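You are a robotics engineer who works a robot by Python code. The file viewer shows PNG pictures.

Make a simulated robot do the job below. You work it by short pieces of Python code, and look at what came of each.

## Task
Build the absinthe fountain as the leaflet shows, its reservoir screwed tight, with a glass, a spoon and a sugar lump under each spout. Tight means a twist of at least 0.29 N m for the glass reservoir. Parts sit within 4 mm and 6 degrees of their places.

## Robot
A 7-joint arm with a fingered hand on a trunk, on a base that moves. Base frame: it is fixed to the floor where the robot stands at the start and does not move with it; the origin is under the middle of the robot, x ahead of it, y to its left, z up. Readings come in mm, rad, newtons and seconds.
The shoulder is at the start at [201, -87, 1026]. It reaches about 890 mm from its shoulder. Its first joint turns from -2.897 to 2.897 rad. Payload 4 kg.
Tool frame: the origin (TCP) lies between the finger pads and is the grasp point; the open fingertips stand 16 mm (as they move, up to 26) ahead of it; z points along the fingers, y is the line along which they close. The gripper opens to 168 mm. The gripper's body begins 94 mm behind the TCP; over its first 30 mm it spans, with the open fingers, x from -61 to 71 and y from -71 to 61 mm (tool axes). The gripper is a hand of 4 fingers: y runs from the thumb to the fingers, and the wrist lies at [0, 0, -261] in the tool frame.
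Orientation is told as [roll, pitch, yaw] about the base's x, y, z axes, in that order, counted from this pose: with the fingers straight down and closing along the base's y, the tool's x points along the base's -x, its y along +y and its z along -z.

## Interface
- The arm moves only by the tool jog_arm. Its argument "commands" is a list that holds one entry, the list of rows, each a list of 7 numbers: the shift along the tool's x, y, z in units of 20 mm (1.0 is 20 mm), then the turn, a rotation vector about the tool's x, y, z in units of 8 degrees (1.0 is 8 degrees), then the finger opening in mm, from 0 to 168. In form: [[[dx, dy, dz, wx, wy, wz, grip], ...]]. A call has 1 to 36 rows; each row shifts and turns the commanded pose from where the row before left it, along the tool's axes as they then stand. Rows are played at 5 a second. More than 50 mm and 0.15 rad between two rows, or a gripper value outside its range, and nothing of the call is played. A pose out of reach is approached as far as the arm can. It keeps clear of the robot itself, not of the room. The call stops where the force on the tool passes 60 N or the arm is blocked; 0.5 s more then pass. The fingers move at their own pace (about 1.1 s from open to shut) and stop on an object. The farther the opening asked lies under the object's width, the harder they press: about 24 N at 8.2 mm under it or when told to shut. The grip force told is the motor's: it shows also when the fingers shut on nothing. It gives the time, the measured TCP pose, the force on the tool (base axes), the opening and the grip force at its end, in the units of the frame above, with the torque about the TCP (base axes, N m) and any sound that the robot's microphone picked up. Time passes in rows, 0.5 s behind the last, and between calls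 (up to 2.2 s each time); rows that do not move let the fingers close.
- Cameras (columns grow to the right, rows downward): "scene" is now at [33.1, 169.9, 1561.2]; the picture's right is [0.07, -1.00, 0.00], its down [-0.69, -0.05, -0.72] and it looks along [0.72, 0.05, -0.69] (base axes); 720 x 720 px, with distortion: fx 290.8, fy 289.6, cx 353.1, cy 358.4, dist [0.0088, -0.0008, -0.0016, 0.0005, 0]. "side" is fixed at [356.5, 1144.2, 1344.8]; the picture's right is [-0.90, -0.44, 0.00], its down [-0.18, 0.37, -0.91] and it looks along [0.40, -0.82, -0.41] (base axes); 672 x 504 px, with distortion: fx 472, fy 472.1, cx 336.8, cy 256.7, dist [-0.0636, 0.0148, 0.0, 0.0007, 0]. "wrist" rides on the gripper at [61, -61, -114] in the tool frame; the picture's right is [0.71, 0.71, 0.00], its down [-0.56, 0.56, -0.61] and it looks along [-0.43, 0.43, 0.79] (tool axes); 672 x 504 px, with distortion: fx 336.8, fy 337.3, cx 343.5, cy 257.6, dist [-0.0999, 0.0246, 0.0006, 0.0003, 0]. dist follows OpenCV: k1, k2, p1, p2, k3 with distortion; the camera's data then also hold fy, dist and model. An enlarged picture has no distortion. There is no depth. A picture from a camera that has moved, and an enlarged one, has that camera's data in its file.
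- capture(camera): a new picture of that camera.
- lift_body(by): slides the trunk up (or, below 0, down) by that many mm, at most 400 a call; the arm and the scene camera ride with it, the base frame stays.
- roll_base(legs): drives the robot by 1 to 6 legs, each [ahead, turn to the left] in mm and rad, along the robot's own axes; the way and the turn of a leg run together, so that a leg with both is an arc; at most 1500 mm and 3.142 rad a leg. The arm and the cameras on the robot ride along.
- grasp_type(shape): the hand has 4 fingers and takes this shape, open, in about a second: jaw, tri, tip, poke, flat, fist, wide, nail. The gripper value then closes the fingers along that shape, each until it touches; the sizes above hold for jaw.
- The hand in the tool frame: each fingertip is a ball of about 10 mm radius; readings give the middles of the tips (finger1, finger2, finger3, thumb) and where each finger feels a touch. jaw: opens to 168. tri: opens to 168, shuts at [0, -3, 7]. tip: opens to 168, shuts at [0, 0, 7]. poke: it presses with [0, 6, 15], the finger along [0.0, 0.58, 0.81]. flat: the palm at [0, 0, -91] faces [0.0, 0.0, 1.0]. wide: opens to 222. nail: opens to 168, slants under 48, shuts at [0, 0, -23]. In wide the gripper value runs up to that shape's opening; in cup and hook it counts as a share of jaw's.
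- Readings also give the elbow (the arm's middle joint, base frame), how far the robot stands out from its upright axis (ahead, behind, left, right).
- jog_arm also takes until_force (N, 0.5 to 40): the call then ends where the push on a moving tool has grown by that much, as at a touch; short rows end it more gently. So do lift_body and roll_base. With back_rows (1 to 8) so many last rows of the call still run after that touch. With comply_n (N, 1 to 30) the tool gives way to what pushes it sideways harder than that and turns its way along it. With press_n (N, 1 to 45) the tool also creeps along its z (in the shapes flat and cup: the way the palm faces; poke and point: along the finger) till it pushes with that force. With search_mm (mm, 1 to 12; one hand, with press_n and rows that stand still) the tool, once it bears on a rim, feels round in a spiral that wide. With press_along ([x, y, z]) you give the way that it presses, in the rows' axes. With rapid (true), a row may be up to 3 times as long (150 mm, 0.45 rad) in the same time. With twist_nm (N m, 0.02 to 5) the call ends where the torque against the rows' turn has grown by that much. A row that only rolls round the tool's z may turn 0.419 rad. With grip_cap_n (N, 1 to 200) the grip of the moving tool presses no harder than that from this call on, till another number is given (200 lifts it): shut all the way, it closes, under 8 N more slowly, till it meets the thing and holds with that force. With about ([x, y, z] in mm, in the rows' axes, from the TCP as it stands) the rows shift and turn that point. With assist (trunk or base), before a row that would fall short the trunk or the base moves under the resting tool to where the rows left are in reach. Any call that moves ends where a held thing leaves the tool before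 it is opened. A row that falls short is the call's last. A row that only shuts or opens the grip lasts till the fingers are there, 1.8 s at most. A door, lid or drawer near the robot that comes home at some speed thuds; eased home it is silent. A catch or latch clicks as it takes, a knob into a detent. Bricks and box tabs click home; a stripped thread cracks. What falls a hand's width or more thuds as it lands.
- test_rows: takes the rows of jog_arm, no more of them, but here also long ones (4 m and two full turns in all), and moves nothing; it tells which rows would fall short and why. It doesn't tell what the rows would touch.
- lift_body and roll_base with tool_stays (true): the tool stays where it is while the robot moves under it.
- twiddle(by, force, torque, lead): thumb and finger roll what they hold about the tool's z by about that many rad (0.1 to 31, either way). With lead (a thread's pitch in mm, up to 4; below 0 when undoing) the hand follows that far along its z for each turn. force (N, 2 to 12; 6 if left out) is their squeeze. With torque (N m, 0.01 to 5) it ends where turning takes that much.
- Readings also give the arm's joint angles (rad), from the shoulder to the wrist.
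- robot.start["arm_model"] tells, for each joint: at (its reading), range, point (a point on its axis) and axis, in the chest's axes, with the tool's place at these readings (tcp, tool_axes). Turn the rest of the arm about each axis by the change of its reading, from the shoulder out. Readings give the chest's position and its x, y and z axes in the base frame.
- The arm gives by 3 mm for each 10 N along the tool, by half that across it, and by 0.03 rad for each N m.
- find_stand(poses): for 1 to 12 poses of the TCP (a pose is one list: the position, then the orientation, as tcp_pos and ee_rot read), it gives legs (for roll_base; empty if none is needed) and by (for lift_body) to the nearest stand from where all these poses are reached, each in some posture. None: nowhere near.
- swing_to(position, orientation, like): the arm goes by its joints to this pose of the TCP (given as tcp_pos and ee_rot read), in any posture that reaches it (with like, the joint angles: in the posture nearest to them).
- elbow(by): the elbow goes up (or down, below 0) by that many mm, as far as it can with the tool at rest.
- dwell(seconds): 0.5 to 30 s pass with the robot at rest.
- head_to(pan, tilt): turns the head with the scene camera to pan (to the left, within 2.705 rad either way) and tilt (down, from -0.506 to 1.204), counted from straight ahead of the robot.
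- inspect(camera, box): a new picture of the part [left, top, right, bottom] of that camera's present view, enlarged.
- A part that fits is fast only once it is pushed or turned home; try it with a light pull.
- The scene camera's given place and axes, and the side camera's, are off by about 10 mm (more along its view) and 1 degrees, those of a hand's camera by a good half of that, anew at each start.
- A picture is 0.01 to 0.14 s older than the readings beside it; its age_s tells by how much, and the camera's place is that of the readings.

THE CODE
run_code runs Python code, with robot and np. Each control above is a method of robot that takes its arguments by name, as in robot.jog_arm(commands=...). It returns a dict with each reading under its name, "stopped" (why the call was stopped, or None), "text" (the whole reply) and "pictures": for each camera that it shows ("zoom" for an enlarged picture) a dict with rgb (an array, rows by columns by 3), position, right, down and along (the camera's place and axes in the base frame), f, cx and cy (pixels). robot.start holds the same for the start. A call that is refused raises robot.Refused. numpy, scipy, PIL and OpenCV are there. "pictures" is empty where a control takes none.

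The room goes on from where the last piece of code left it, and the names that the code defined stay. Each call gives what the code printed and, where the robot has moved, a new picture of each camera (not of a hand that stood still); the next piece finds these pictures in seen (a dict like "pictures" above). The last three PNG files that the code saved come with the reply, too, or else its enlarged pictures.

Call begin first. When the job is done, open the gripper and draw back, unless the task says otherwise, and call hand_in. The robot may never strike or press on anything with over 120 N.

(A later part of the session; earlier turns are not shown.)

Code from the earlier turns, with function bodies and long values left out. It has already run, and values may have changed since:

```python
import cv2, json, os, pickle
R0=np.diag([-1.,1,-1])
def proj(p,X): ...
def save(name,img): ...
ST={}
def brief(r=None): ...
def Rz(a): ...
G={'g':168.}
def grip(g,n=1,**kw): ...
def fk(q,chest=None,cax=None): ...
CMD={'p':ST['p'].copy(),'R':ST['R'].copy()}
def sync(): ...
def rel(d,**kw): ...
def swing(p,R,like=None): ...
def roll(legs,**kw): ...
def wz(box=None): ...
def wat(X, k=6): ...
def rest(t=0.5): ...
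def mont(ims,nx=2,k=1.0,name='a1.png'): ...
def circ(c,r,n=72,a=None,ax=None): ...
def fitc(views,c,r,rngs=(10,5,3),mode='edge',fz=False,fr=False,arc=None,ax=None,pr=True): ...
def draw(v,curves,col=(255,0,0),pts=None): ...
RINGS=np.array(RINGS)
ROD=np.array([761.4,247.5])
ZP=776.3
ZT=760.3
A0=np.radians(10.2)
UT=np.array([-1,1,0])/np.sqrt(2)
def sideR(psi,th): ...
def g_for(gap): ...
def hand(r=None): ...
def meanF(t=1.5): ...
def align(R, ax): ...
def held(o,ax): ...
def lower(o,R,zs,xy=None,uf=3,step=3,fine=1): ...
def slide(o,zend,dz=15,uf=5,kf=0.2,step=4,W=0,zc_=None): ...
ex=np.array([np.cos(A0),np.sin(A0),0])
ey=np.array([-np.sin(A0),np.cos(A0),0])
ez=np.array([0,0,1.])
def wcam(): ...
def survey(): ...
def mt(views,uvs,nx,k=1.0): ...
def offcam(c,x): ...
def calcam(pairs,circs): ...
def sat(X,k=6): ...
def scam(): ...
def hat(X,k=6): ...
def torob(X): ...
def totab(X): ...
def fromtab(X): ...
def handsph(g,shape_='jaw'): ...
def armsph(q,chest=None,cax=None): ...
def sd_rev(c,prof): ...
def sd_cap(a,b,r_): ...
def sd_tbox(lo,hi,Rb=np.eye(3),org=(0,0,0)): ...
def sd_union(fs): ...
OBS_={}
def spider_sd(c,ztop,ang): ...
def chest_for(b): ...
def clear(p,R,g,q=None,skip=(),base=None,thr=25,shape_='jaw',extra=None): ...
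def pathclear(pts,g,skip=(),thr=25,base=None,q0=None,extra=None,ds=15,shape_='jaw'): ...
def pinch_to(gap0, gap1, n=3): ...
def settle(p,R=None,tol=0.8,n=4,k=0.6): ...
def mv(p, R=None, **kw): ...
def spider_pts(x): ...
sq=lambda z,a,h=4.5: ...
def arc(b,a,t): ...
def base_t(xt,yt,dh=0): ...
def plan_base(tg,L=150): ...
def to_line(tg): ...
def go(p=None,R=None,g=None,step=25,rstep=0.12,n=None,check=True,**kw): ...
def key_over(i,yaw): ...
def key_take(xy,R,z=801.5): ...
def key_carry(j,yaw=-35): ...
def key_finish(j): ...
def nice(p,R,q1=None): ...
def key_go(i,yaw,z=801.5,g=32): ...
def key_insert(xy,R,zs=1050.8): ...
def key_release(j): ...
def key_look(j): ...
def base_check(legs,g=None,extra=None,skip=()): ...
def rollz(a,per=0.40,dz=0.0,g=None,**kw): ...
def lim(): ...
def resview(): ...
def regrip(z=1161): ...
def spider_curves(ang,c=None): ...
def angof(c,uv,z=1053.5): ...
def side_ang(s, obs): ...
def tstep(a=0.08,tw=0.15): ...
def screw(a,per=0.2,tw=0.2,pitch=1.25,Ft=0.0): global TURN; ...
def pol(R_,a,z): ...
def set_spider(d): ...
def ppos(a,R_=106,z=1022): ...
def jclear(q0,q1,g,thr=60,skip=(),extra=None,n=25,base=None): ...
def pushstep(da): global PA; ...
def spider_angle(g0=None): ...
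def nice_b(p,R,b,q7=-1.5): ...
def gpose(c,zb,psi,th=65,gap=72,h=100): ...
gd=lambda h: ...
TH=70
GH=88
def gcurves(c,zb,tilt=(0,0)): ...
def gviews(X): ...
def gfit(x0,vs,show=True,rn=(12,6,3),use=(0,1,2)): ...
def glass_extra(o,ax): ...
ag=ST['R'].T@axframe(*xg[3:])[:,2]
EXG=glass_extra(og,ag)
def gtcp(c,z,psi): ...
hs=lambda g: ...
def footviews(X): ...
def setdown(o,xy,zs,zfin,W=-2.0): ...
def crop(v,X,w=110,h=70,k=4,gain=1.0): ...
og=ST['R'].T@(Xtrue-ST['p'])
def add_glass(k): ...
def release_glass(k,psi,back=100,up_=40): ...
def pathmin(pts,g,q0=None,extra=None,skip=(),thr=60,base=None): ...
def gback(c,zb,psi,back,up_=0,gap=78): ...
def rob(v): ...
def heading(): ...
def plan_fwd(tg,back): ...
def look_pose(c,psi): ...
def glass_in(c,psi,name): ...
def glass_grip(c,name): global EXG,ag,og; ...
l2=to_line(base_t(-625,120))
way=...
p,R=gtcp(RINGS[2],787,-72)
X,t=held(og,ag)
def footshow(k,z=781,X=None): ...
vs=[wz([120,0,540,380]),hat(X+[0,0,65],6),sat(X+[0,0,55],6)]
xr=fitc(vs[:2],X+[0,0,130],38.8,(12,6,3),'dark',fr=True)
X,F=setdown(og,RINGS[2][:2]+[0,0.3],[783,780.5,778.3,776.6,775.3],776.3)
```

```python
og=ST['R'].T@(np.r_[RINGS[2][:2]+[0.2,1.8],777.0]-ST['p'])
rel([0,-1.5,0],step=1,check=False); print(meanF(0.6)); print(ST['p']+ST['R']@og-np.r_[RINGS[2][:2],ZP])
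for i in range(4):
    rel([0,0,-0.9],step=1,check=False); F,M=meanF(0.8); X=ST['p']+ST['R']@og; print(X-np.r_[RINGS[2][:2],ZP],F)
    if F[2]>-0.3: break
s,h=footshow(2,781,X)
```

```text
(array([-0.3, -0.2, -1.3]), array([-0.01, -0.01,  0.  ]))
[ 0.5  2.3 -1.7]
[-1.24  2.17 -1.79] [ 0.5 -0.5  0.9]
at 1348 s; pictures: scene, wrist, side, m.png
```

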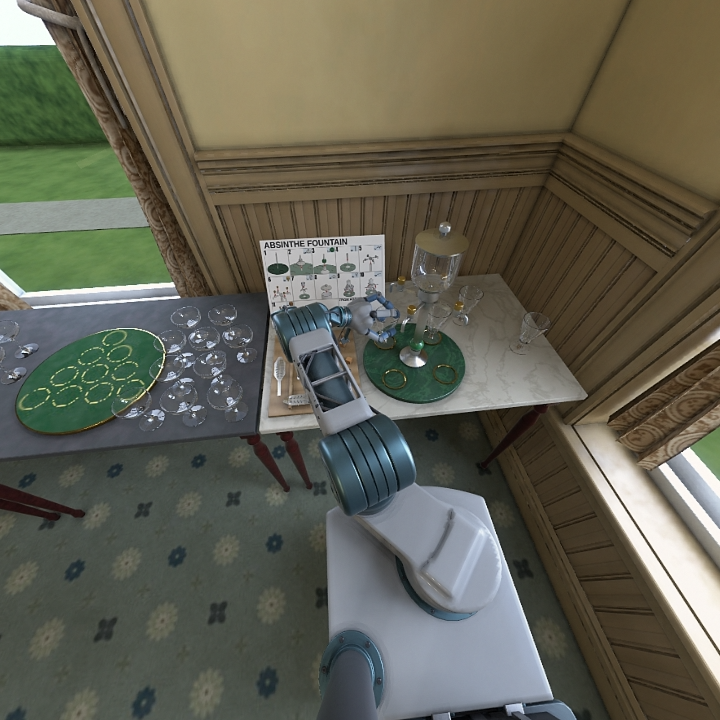

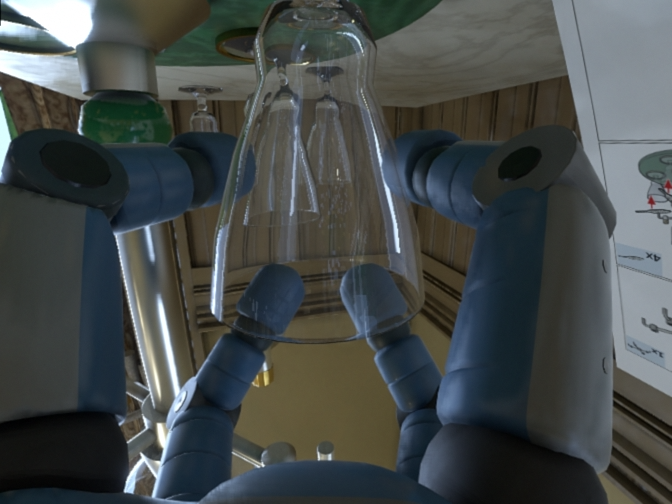

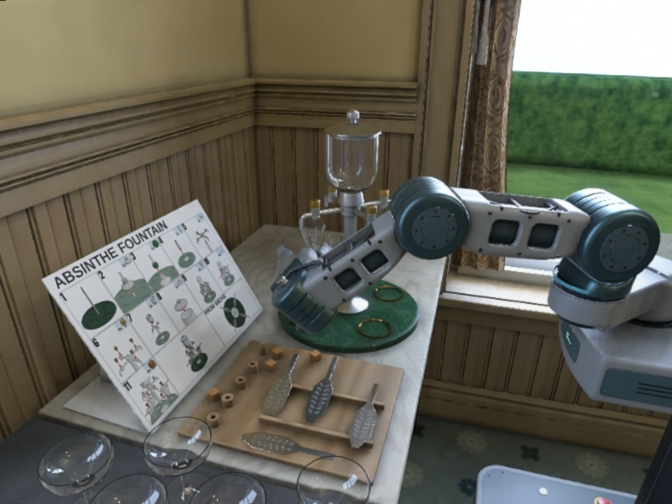

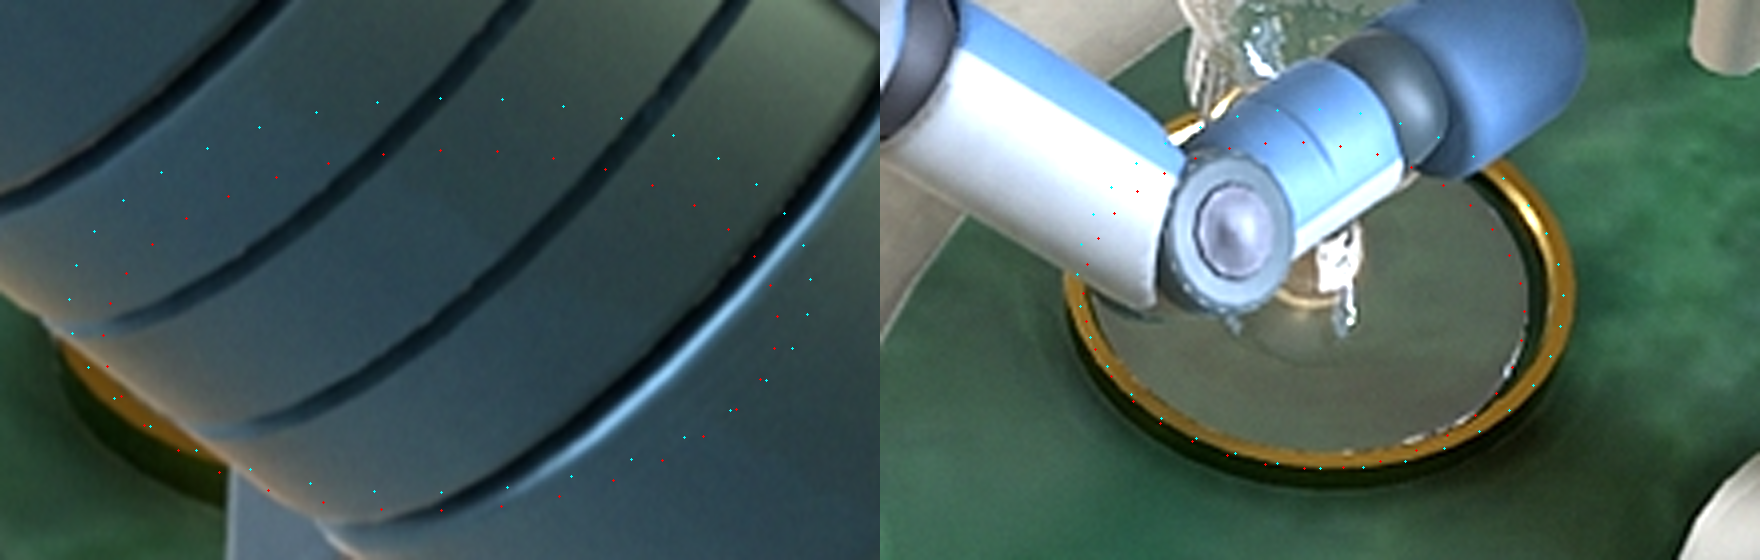

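```python
def release_glass(k):
    grip(76,2); grip(g_for(56),3); pinch_to(56,78,4); hand(); add_glass(k)
def retreat(k,wp,name=None):
    pts=[(ST['p'],ST['R'])]+[gback(RINGS[k],ZP,*w_) for w_ in wp]
    res,e,q=pathmin(pts,G['g'],thr=50); print(res,e,q)
    if e>2 or any(d<(4 if k_=='G%d'%k else 22) for d,k_,n in res): print('not going'); return False
    off=CMD['p']-ST['p']
    for p,R in pts[1:]:
        r=go(p+off*0.5,R,step=8,rstep=0.06,until_force=6)
        if r['stopped']: return False
    brief(); return True
release_glass(2)
retreat(2,[(-70,40,0),(-62,85,15),(-50,150,70)])
h=hat([*RINGS[2][:2],850],6); s=sat([*RINGS[2][:2],850],6)
x=fitc([h],[*RINGS[2][:2],906.3],38.8,(10,5,3),'dark',fr=True,fz=True); print(x[:2]-RINGS[2][:2])
mont([draw(h,[circ(x[:3],x[3])])[100:604,24:],draw(s,[circ(x[:3],x[3])])],2,1,'m.png')
```

```text
w 117.1 gf 0.0 tips [[67.8, -0.1, 7.1], [-0.1, 68.5, 6.7], [-68.4, -0.3, 5.4], [-0.4, -67.9, 6.6]] touch []
[(6.9, 'G2', 't0'), (32.1, 'rod', 't2'), (33.9, 'spider', 't2'), (39.9, 'kk2', 't2'), (47.3, 'lump3', 'cam')] 0.0 [-1.33  0.85  0.71  2.    1.15 -0.07  0.3 ]
t 1360.3 tcp [704.1 409.5 982.6] rot [1.1, -0.725, -1.94] F [-0.2  0.4  0.2] M [0.02, 0.02, 0.02] w 117.2 gf 0.0 q [-1.37, 0.9, 0.71, 1.98, 1.15, -0.07, 0.28] 
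fit [826.99 342.57 906.3   38.8 ] med px 0.24 88
[-0.03  0.92]
at 1360 s; pictures: scene, wrist, side, m.png
```

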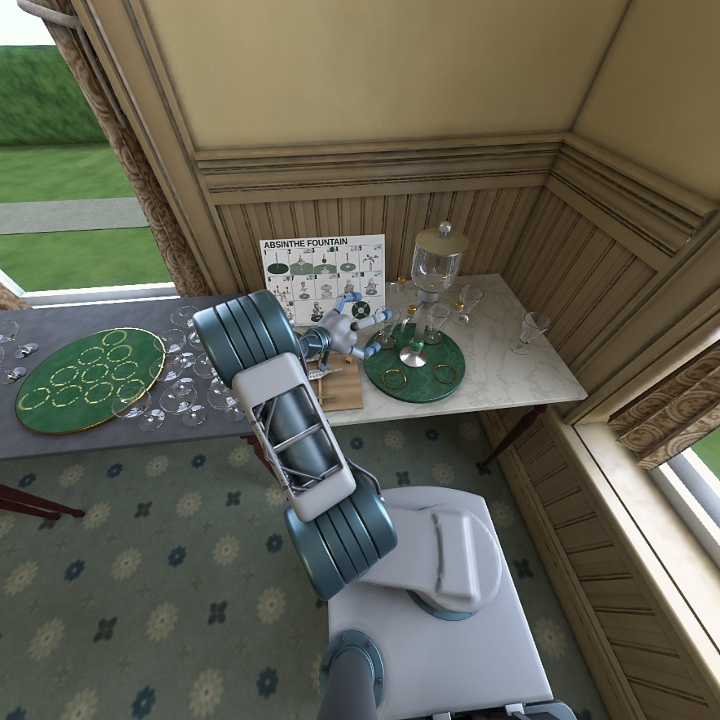

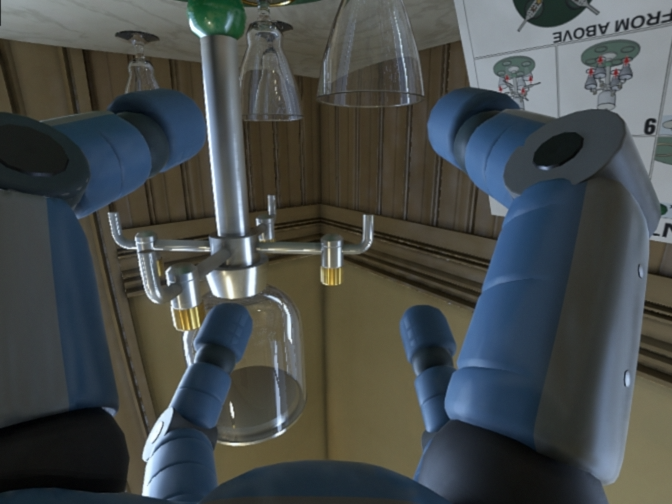

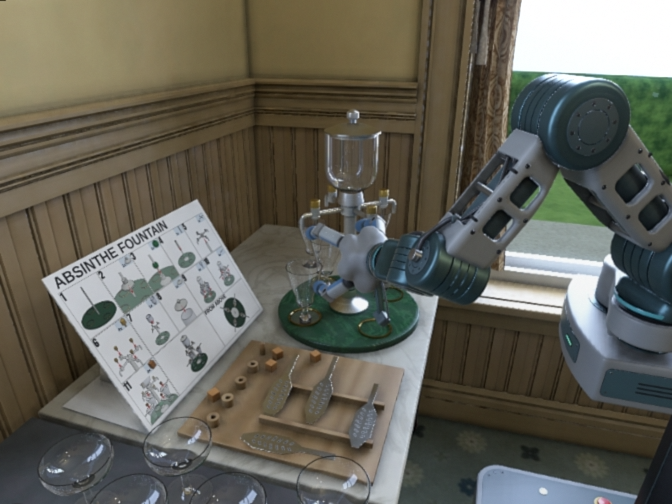

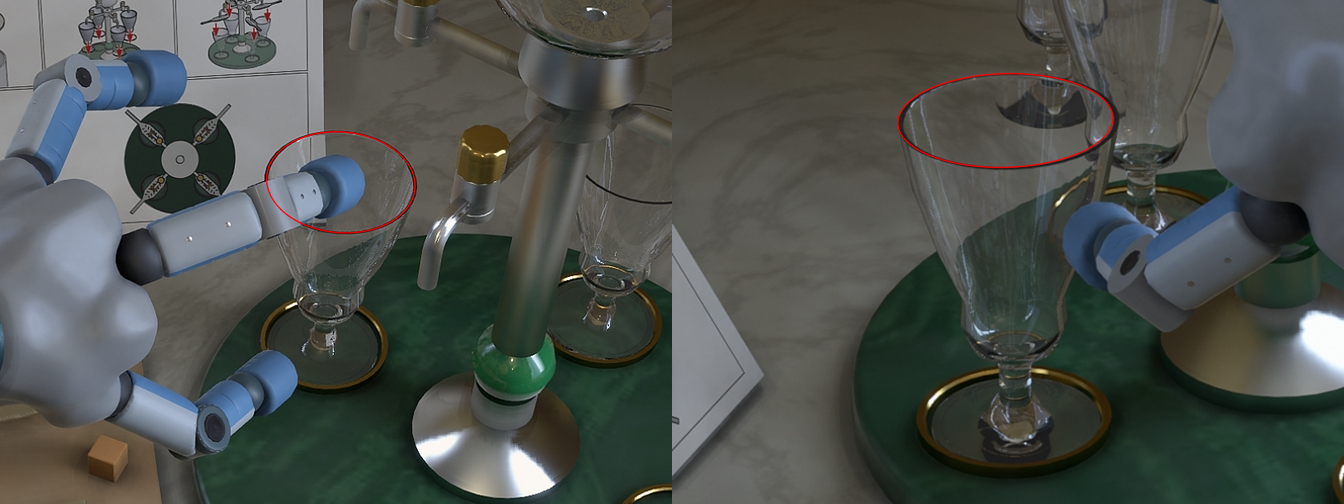

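```python
sync(); p=ST['p']+Rz(A0)@np.array([0,80,20.]); print(pathmin([(ST['p'],ST['R']),(p,ST['R'])],G['g'])); go(p,step=12)
if base_check([[-310,0]]): roll([[-310,0]])
c=np.array([837.3,-122.6]); PSI=-25
p,R=look_pose(c,PSI); pw=p-Rz(heading())@ex*240+Rz(A0)@ey*80; q,e=nice(pw,R); print(q,e)
if jclear(ST['joint angles'],q,g_for(96),thr=120)>70:
    swing(pw,R,q); grip(g_for(96),1)
    if base_check([[240,0]]):
        roll([[240,0]]); brief()
        p2=p+Rz(A0)@ey*20; print(pathmin([(ST['p'],ST['R']),(p2,R)],G['g'],thr=90)); go(p2,R,step=15)
        rest(0.5); w=wat([*c,850],2); x=fitc([w],[*c,890.3],38.8,(12,6,3),'dark',fz=True,fr=True); print(x[:2]-c)
        mont([draw(w,[circ(x[:3],x[3]),circ([*x[:2],ZT+3],32)])],1,1,'m.png')
```

```text
([(33.9, 'spider', 't2'), (40.0, 'kk2', 't2')], np.float64(0.0), array([-1.41,  0.74,  0.76,  1.79,  1.25,  0.14,  0.21]))
base ymin -162 xmin -1192 leg 172 [] end [-925.06  121.3 ] -0.028
base [-172.4, 206.2, 0.153]
[ 0.8  -0.17  0.62  1.25 -0.14  0.84 -0.88] 0.008731070281791172
jclear [(20.9, 'spider', 'f1', np.float64(0.67)), (46.4, 'kk3', 'k1', np.float64(0.62)), (65.9, 'kk2', 'k1', np.float64(0.46)), (85.3, 'rod', 't1', np.float64(0.54)), (90.3, 'res', 'k1', np.float64(0.54)), (98.1, 'plate', 't0', np.float64(0.5)), (110.4, 'wallR', 't2', np.float64(1.0)), (111.9, 'table', 't0', np.float64(0.38)), (113.1, 'tray', 't0', np.float64(0.33))]
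at 1364 s; pictures: scene, wrist, side
```

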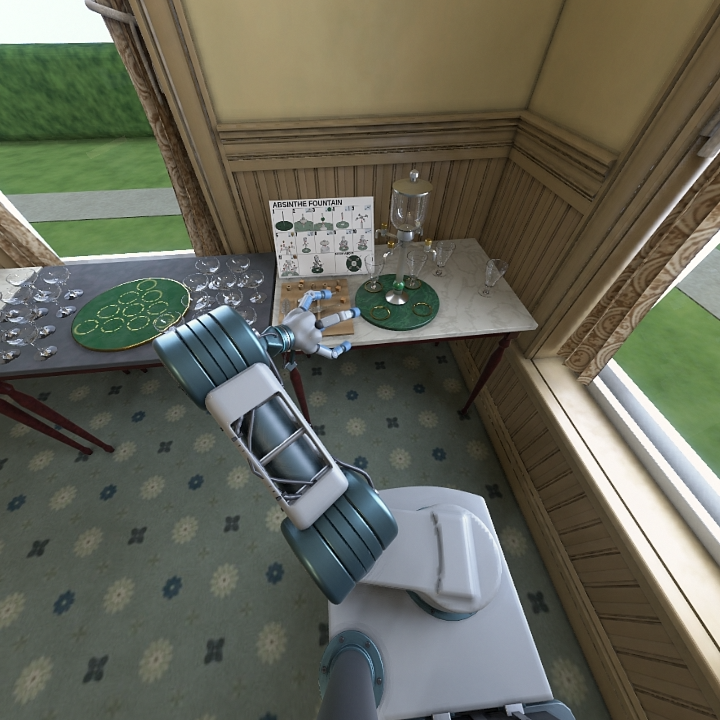

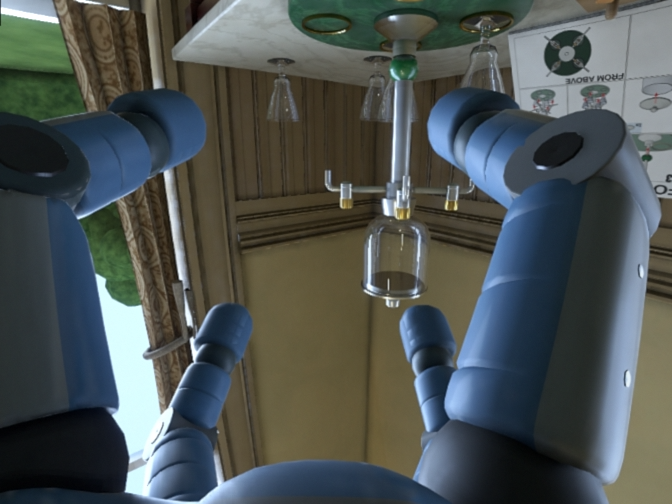

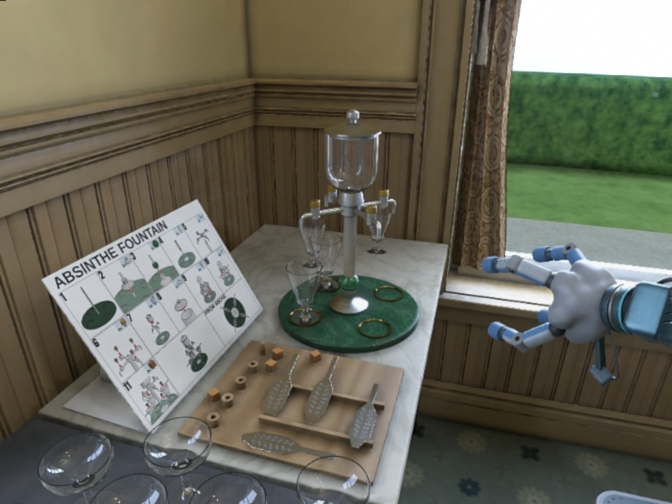

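```python
roll([[-160,0]])
pw=p-Rz(heading())@ex*400+Rz(A0)@ey*80; q,e=nice(pw,R); print(q,e)
if jclear(ST['joint angles'],q,g_for(96),thr=200)>90:
    swing(pw,R,q); grip(g_for(96),1)
    if base_check([[400,0]]):
        roll([[400,0]]); brief(); print(totab([*ST['robot x, y, heading'][:2],0]))
        p2=p+Rz(A0)@ey*20; print(pathmin([(ST['p'],ST['R']),(p2,R)],G['g'],thr=90)); go(p2,R,step=15)
        rest(0.5); w=wat([*c,850],2); x=fitc([w],[*c,890.3],38.8,(12,6,3),'dark',fz=True,fr=True); print(x[:2]-c)
        mont([draw(w,[circ(x[:3],x[3]),circ([*x[:2],ZT+3],32)])],1,1,'m.png')
```

```text
base [-333.8, 178.5, 0.159]
[ 0.88 -0.2   0.73  1.06 -0.18  0.92 -0.88] 0.012266338204629407
jclear [(83.7, 'wallR', 't2', np.float64(1.0)), (153.6, 'spider', 't1', np.float64(0.62)), (163.4, 'table', 't0', np.float64(0.5)), (173.0, 'plate', 't0', np.float64(0.54)), (181.6, 'kk3', 'f1', np.float64(0.62)), (197.2, 'tray', 't0', np.float64(0.42)), (197.7, 'kk2', 'k1', np.float64(0.5))]
at 1366 s; pictures: scene, wrist, side
```

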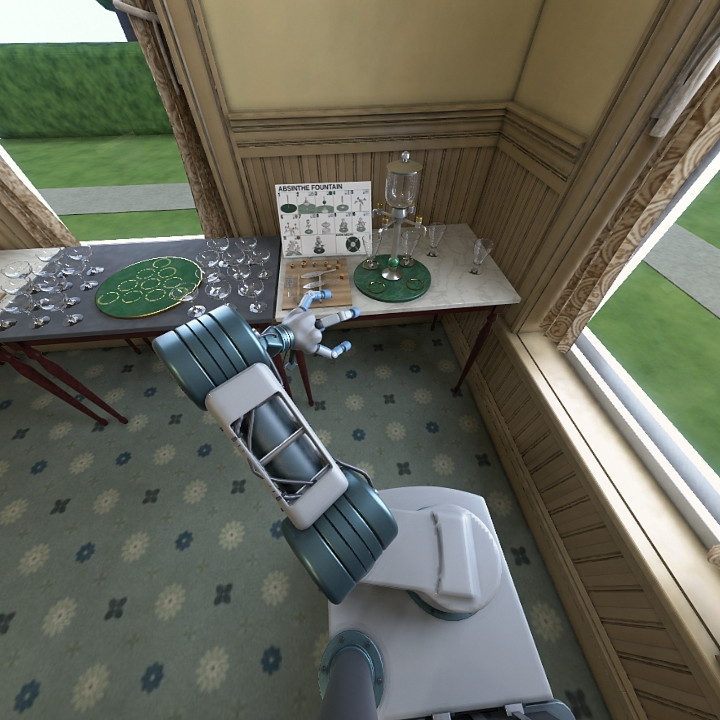

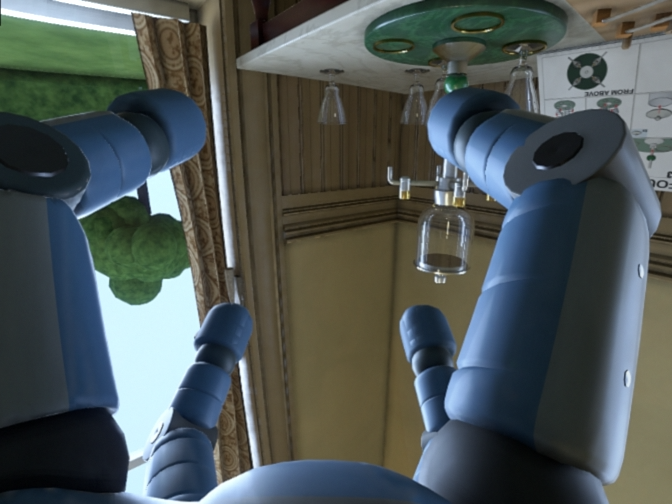

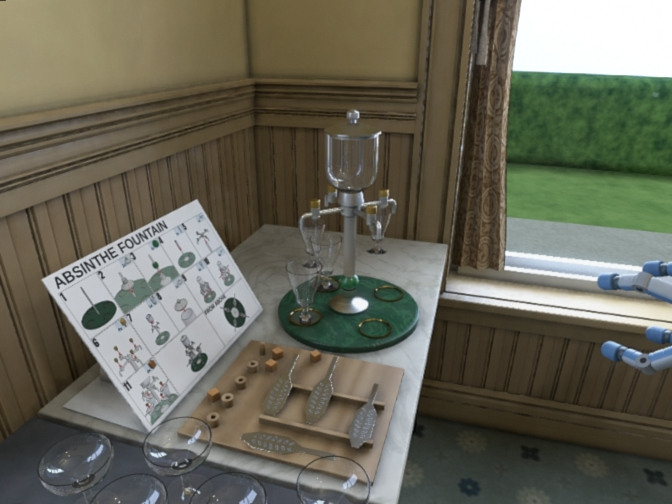

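```python
print(totab(p),totab(pw),totab([*ST['robot x, y, heading'][:2],0]),heading()-A0, totab(fk(q)[0]))
print(clear(pw,R,g_for(96),q,thr=130)); print(ST['chest position'],ST['chest axes'])
print([round(float(OBS_['wallR'](np.array([fromtab([x_,-400,1000])]))[0])) for x_ in (-900,-700,-600,-500,-450,-400,-300,-200)])
```

```text
[ -29.51 -367.47 1010.  ] [-438.63 -352.07 1010.  ] [-1090.11   126.03     0.  ] -0.01902358370342161 [-438.63 -352.07 1010.  ]
[(83.7, 'wallR', 't2')]
[-329.7, 180.2, 1103.0] [[0.9871, 0.1602, -0.0003], [-0.1602, 0.9871, -0.0003], [0.0002, 0.0003, 1.0]]
[122, 122, 122, 122, 122, 122, 122, 122]
at 1366 s; pictures: none, as the robot has not moved
```

```python
print(ex,ey,ez,UT,R0,A0,ROD)
```

```text
[0.98 0.18 0.  ] [-0.18  0.98  0.  ] [0. 0. 1.] [-0.71  0.71  0.  ] [[-1.  0.  0.]
 [ 0.  1.  0.]
 [ 0.  0. -1.]] 0.1780235837034216 [761.4 247.5]
at 1366 s; pictures: none, as the robot has not moved
```

```python
def hdir(psi): return np.array([np.cos(A0+np.radians(psi)),np.sin(A0+np.radians(psi)),0.])
def fwd(): return np.array([np.cos(heading()),np.sin(heading()),0.])
def look_pose(c,psi):
    return np.array([c[0],c[1],1010])-hdir(psi)*40,sideR(A0+np.radians(psi),np.radians(25))
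def gback(c,zb,psi,back,up_=0,gap=78):
    p,R=gpose(c,zb,psi,TH,gap,GH); return p-hdir(psi)*back+ez*up_,R
def glass_in(c,psi,name):
    pg,Rg=gpose(c,ZT,psi,TH,96,GH); hd=hdir(psi)
    pts=[(ST['p'],ST['R']),(pg-hd*45+ez*130,Rg),(pg-hd*45,Rg),(pg,Rg)]
    res,e,q=pathmin(pts,g_for(96),thr=60); print(res,e,q)
    if e>2 or any(d<(9 if k==name else 25) for d,k,n in res): print('not going'); return False
    grip(g_for(96),1)
    go(*pts[1],step=15,rstep=0.09); brief(); go(pg-hd*45+ez*60,Rg,step=12)
    r=go(pg-hd*45,Rg,step=6,until_force=5)
    if r['stopped']: return False
    r=mv(pg,Rg,step=5,until_force=5)
    if r['stopped']: return False
    settle(pg,Rg,tol=1.0,n=3); pinch_to(96,70,4); p70,_=gpose(c,ZT,psi,TH,70,GH); settle(p70,Rg,tol=0.9,n=3); brief(); hand()
    w=wz([120,0,540,380]); A=[circ([*c,ZT+h],r_) for r_,h in [(39.5,130),(29.7,GH),(18,36)]]
    mont([draw(w,A)],1,1,'m.png'); return True
p,R=look_pose(c,PSI)
pw=p-fwd()*400+ey*70; q,e=nice(pw,R); print(q,e)
if jclear(ST['joint angles'],q,g_for(96),thr=200)>90:
    swing(pw,R,q); grip(g_for(96),1)
    if base_check([[400,0]]):
        roll([[400,0]]); brief(); print(totab([*ST['robot x, y, heading'][:2],0]))
        p2=p+ey*20; print(pathmin([(ST['p'],ST['R']),(p2,R)],G['g'],thr=90)); go(p2,R,step=15)
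        rest(0.5); w=wat([*c,850],2); x=fitc([w],[*c,890.3],38.8,(12,6,3),'dark',fz=True,fr=True); print(x[:2]-c)
        mont([draw(w,[circ(x[:3],x[3]),circ([*x[:2],ZT+3],32)])],1,1,'m.png')
```

```text
[ 0.71 -0.12  0.56  1.34 -0.11  0.8  -0.87] 0.006122269945598432
jclear [(152.6, 'wallR', 't2', np.float64(1.0)), (174.2, 'spider', 't1', np.float64(0.67)), (186.0, 'table', 't0', np.float64(0.5)), (192.0, 'plate', 't1', np.float64(0.54)), (199.2, 'kk3', 't1', np.float64(0.67))]
base ymin -154 xmin -1355 leg 243 [] end [-689.99  118.39] -0.019
base [58.1, 243.5, 0.152]
t 1373.3 tcp [ 779.8  -51.8 1010. ] rot [0.316, -0.306, -1.098] F [-0.6 -0.1 -0.4] M [0.01, 0.02, 0.03] w 142.8 gf 0.0 q [0.67, -0.06, 0.56, 1.35, -0.11, 0.8, -0.88] 
[-692.89  120.61    0.  ]
([], np.float64(0.0), array([ 0.7 , -0.03,  0.71,  1.1 , -0.18,  0.9 , -0.88]))
fit [ 836.94 -122.83  890.3    38.8 ] med px 0.64 90
[-0.36 -0.23]
at 1375 s; pictures: scene, wrist, side, m.png
```

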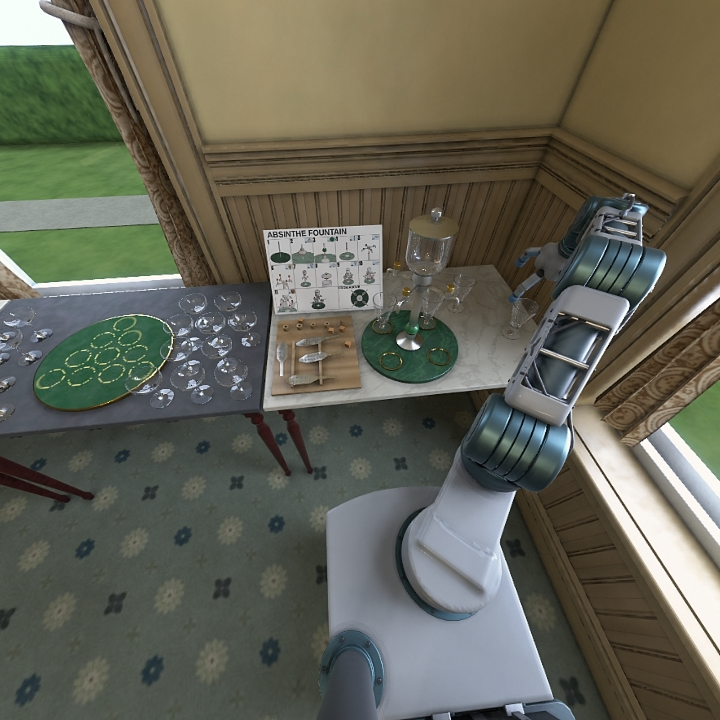

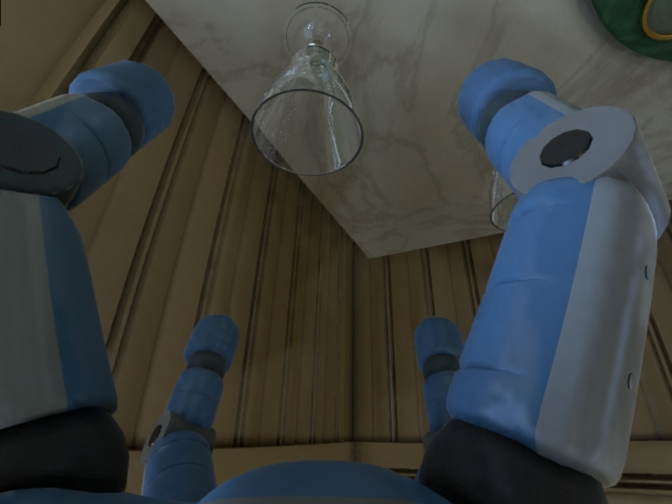

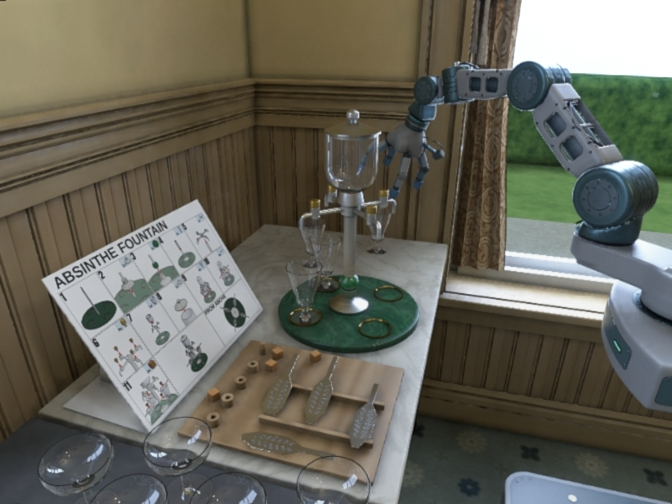

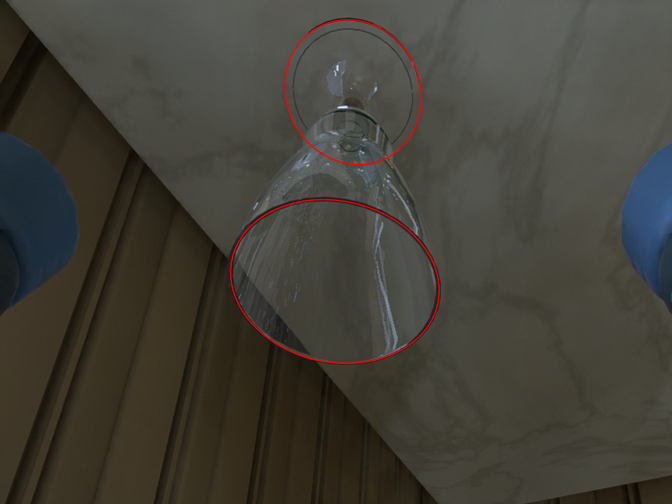

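```python
c=np.array([837.0,-122.8])
if glass_in(c,PSI,'g3'):
    glass_grip(c,'g3'); brief()
```

```text
[(11.6, 'g3', 'f0')] 0.0 [ 0.8  -0.05  1.    1.59 -0.4  -0.61 -1.14]
t 1377.5 tcp [ 805.4 -114.2 1034.2] rot [1.101, -0.724, -1.501] F [-1.1 -0.1 -0.1] M [0.0, 0.0, 0.0] w 142.8 gf 0.1 q [0.82, -0.03, 0.53, 1.9, -0.4, -0.45, -1.1] 
settled [-0.68  0.47  0.53] [0.002, -0.001, 0.004]
settled [ 0.02 -0.8   1.42] [0.0, -0.001, 0.003]
t 1389.4 tcp [ 845.3 -124.2  891. ] rot [1.094, -0.727, -1.502] F [0.3 0.7 1.9] M [0.0, 0.01, 0.05] w 106.5 gf 0.0 q [0.8, -0.04, 1.03, 1.59, -0.41, -0.64, -1.16] 
w 106.5 gf 0.0 tips [[62.7, -0.1, 7.1], [0.0, 61.8, 7.0], [-62.7, -0.2, 7.4], [-0.1, -62.6, 7.4]] touch []
w 83.3 gf 0.0 tips [[52.4, -0.4, 7.0], [0.1, 49.7, 6.3], [-49.7, -0.3, 5.4], [0.1, -51.1, 7.3]] touch ['touch: [[45.2, -3.8, 4.9], -, -, [4.3, -42.6, 7.0]]']
w 73.4 gf 11.9 tips [[48.7, 0.1, 6.1], [0.0, 34.2, 3.9], [-33.9, 0.6, 3.4], [0.0, -47.2, 6.1]] touch ['touch: [[42.8, -4.0, 5.2], -, -, [3.2, -41.3, 5.9]]']
(array([-0.6, -0.1, -1.4]), array([ 0.  , -0.01, -0.02]))
w 69.9 gf 17.7 tips [[47.2, -0.1, 6.1], [0.1, 23.0, -0.3], [-23.5, -0.4, 0.8], [0.2, -47.0, 6.0]] touch ['touch: [[42.4, -3.1, 5.3], -, -, [3.0, -41.9, 5.4]]']
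[ 81.76 -81.19  36.35]
t 1398.1 tcp [ 841.9 -125.8  919.8] rot [1.094, -0.727, -1.502] F [-0.6 -0.1 -1.4] M [0.0, -0.01, -0.02] w 69.9 gf 17.7 q [0.8, -0.04, 0.94, 1.65, -0.4, -0.61, -1.15]
at 1398 s; pictures: scene, wrist, side, m.png
```

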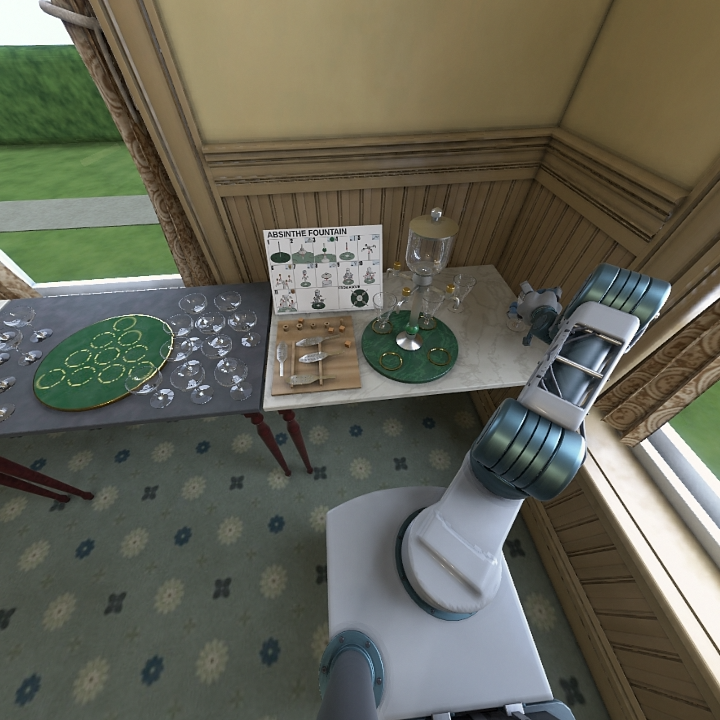

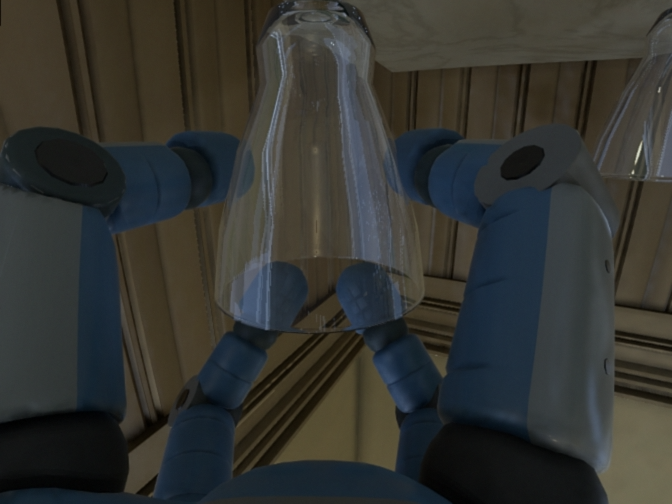

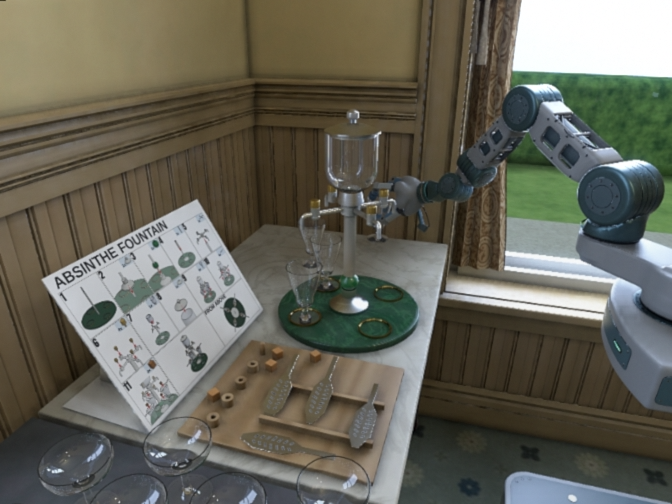

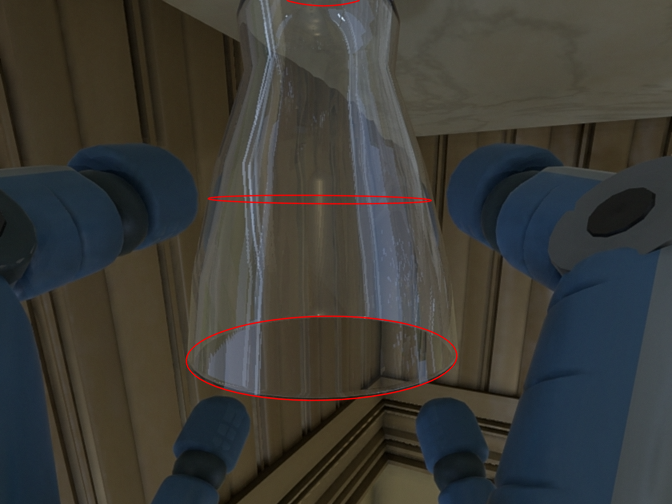

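```python
p,R=gtcp(fromtab([-90,-310,0]),820,-25); print(pathmin([(ST['p'],ST['R']),(p,R)],hs(78),extra=EXG)); go(p,R,step=12)
if base_check([[-270,0]],g=hs(78),extra=EXG): roll([[-270,0]])
way=[(ST['p'],ST['R'])]+[gtcp(fromtab([x_,y_,0]),820,ps) for x_,y_,ps in [(-300,-120,-20),(-290,50,-18),(-285,110,-22)]]
res,e,q=pathmin(way,hs(78),extra=EXG,thr=80); print(res,e,q)
if e<2:
    for p,R in way[1:]: r=go(p,R,step=18,rstep=0.08)
    brief(); hand()
    if base_check([[130,0]],g=hs(78),extra=EXG):
        roll([[130,0]]); print(totab([*ST['robot x, y, heading'][:2],0]))
        way=[(ST['p'],ST['R']),gtcp(RINGS[3],797,-25)]
        print(pathmin(way,hs(78),extra=EXG,thr=60))
```

```text
([(38.8, 'table', 'held')], np.float64(0.0), array([ 0.94, -0.14,  0.66,  2.22, -0.57, -0.85, -1.37]))
base ymin -153 xmin -1230 leg 244 [(58.5, 'table', 'held')] end [-963.1   127.69] -0.026
base [-206.1, 197.9, 0.155]
[] 0.0 [-0.96  1.02  0.66  2.2   0.45 -0.88 -0.33]
t 1409.2 tcp [466.8 303.1 941.3] rot [1.098, -0.73, -1.452] F [-0.4  0.2 -2. ] M [0.0, 0.02, 0.03] w 70.4 gf 18.5 q [-0.96, 1.02, 0.66, 2.2, 0.46, -0.88, -0.32] 
w 70.4 gf 18.5 tips [[46.5, -0.7, 6.2], [0.3, 24.2, 0.2], [-24.7, 0.0, -0.4], [0.2, -47.0, 6.0]] touch ['touch: [[42.4, -3.3, 5.1], -, -, [2.2, -42.3, 6.0]]']
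base ymin -153 xmin -1227 leg 380 [(40.3, 'plate', 'held'), (57.1, 'spider', 't1'), (60.2, 'table', 'held'), (72.1, 'tray', 'held')] end [-830.71  119.57] -0.023
base [-86.4, 218.8, 0.154]
[-839.48  121.89    0.  ]
([(16.7, 'plate', 'held'), (33.7, 'spider', 'k1'), (36.7, 'table', 'held'), (40.9, 'rod', 'held')], np.float64(0.0), array([-0.84,  0.89,  0.87,  1.86,  0.46, -0.72, -0.34]))
at 1411 s; pictures: scene, wrist, side
```

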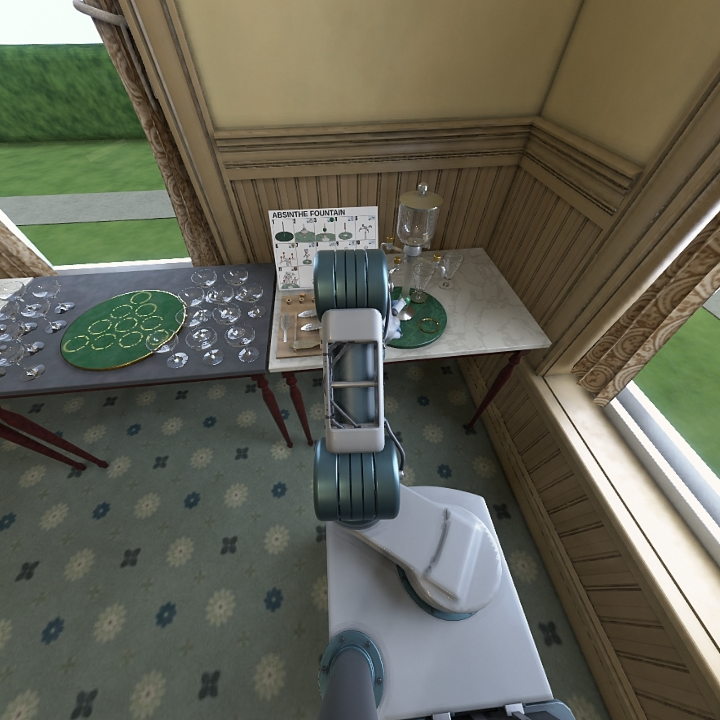

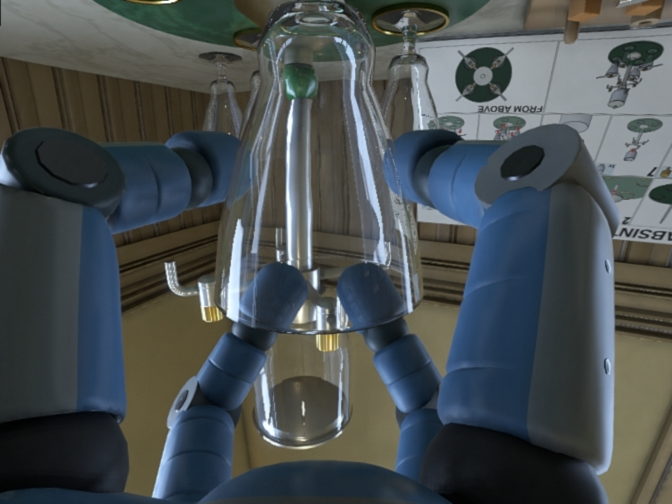

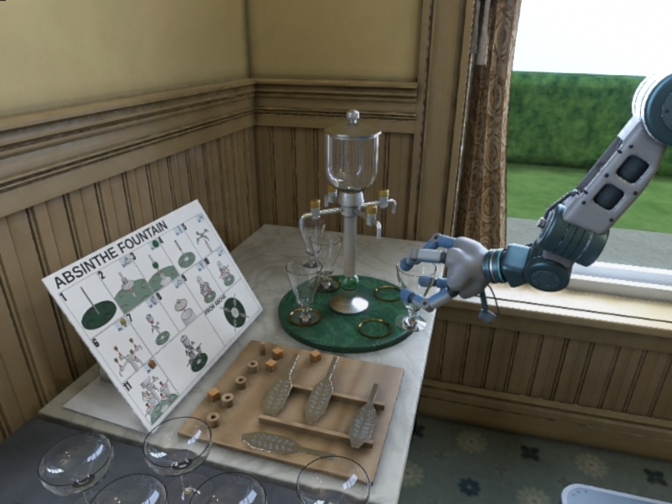

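```python
go(*gtcp(fromtab([-120,97,0]),800,-25),step=10); go(*way[1],step=8)
p,R=gtcp(RINGS[3],786,-25); settle(p,R,tol=1.0,n=4); brief(); hand()
X,t=held(og,ag); print(X,np.degrees(t),X[:2]-RINGS[3][:2])
s,h=footshow(3,785,X)
vs=[wz([120,0,540,380]),sat(X+[0,0,65],6)]
A=[circ(X+[0,0,h_],r_) for r_,h_ in [(38.8,130),(18,36),(32,3)]]
mont([draw(vs[0],A),draw(vs[1],A)],2,1,'m2.png')
```

```text
settled [ 0.06  0.45 -0.1 ] [0.001, -0.004, -0.001]
t 1417.6 tcp [672.1 310.8 906.8] rot [1.089, -0.728, -1.494] F [-0.3 -0.3 -2.8] M [0.02, -0.03, 0.02] w 70.2 gf 17.5 q [-0.83, 0.88, 0.9, 1.84, 0.47, -0.74, -0.33] 
w 70.2 gf 17.5 tips [[46.5, -0.7, 6.2], [-0.8, 24.0, 0.3], [-23.6, 0.2, 0.7], [0.2, -47.0, 6.0]] touch ['touch: [[41.5, -2.8, 4.6], -, -, [2.8, -41.4, 5.5]]']
[666.56 312.33 786.12] [-0.07  0.21] [-0.5  -0.61]
at 1418 s; pictures: scene, wrist, side, m.png, m2.png
```

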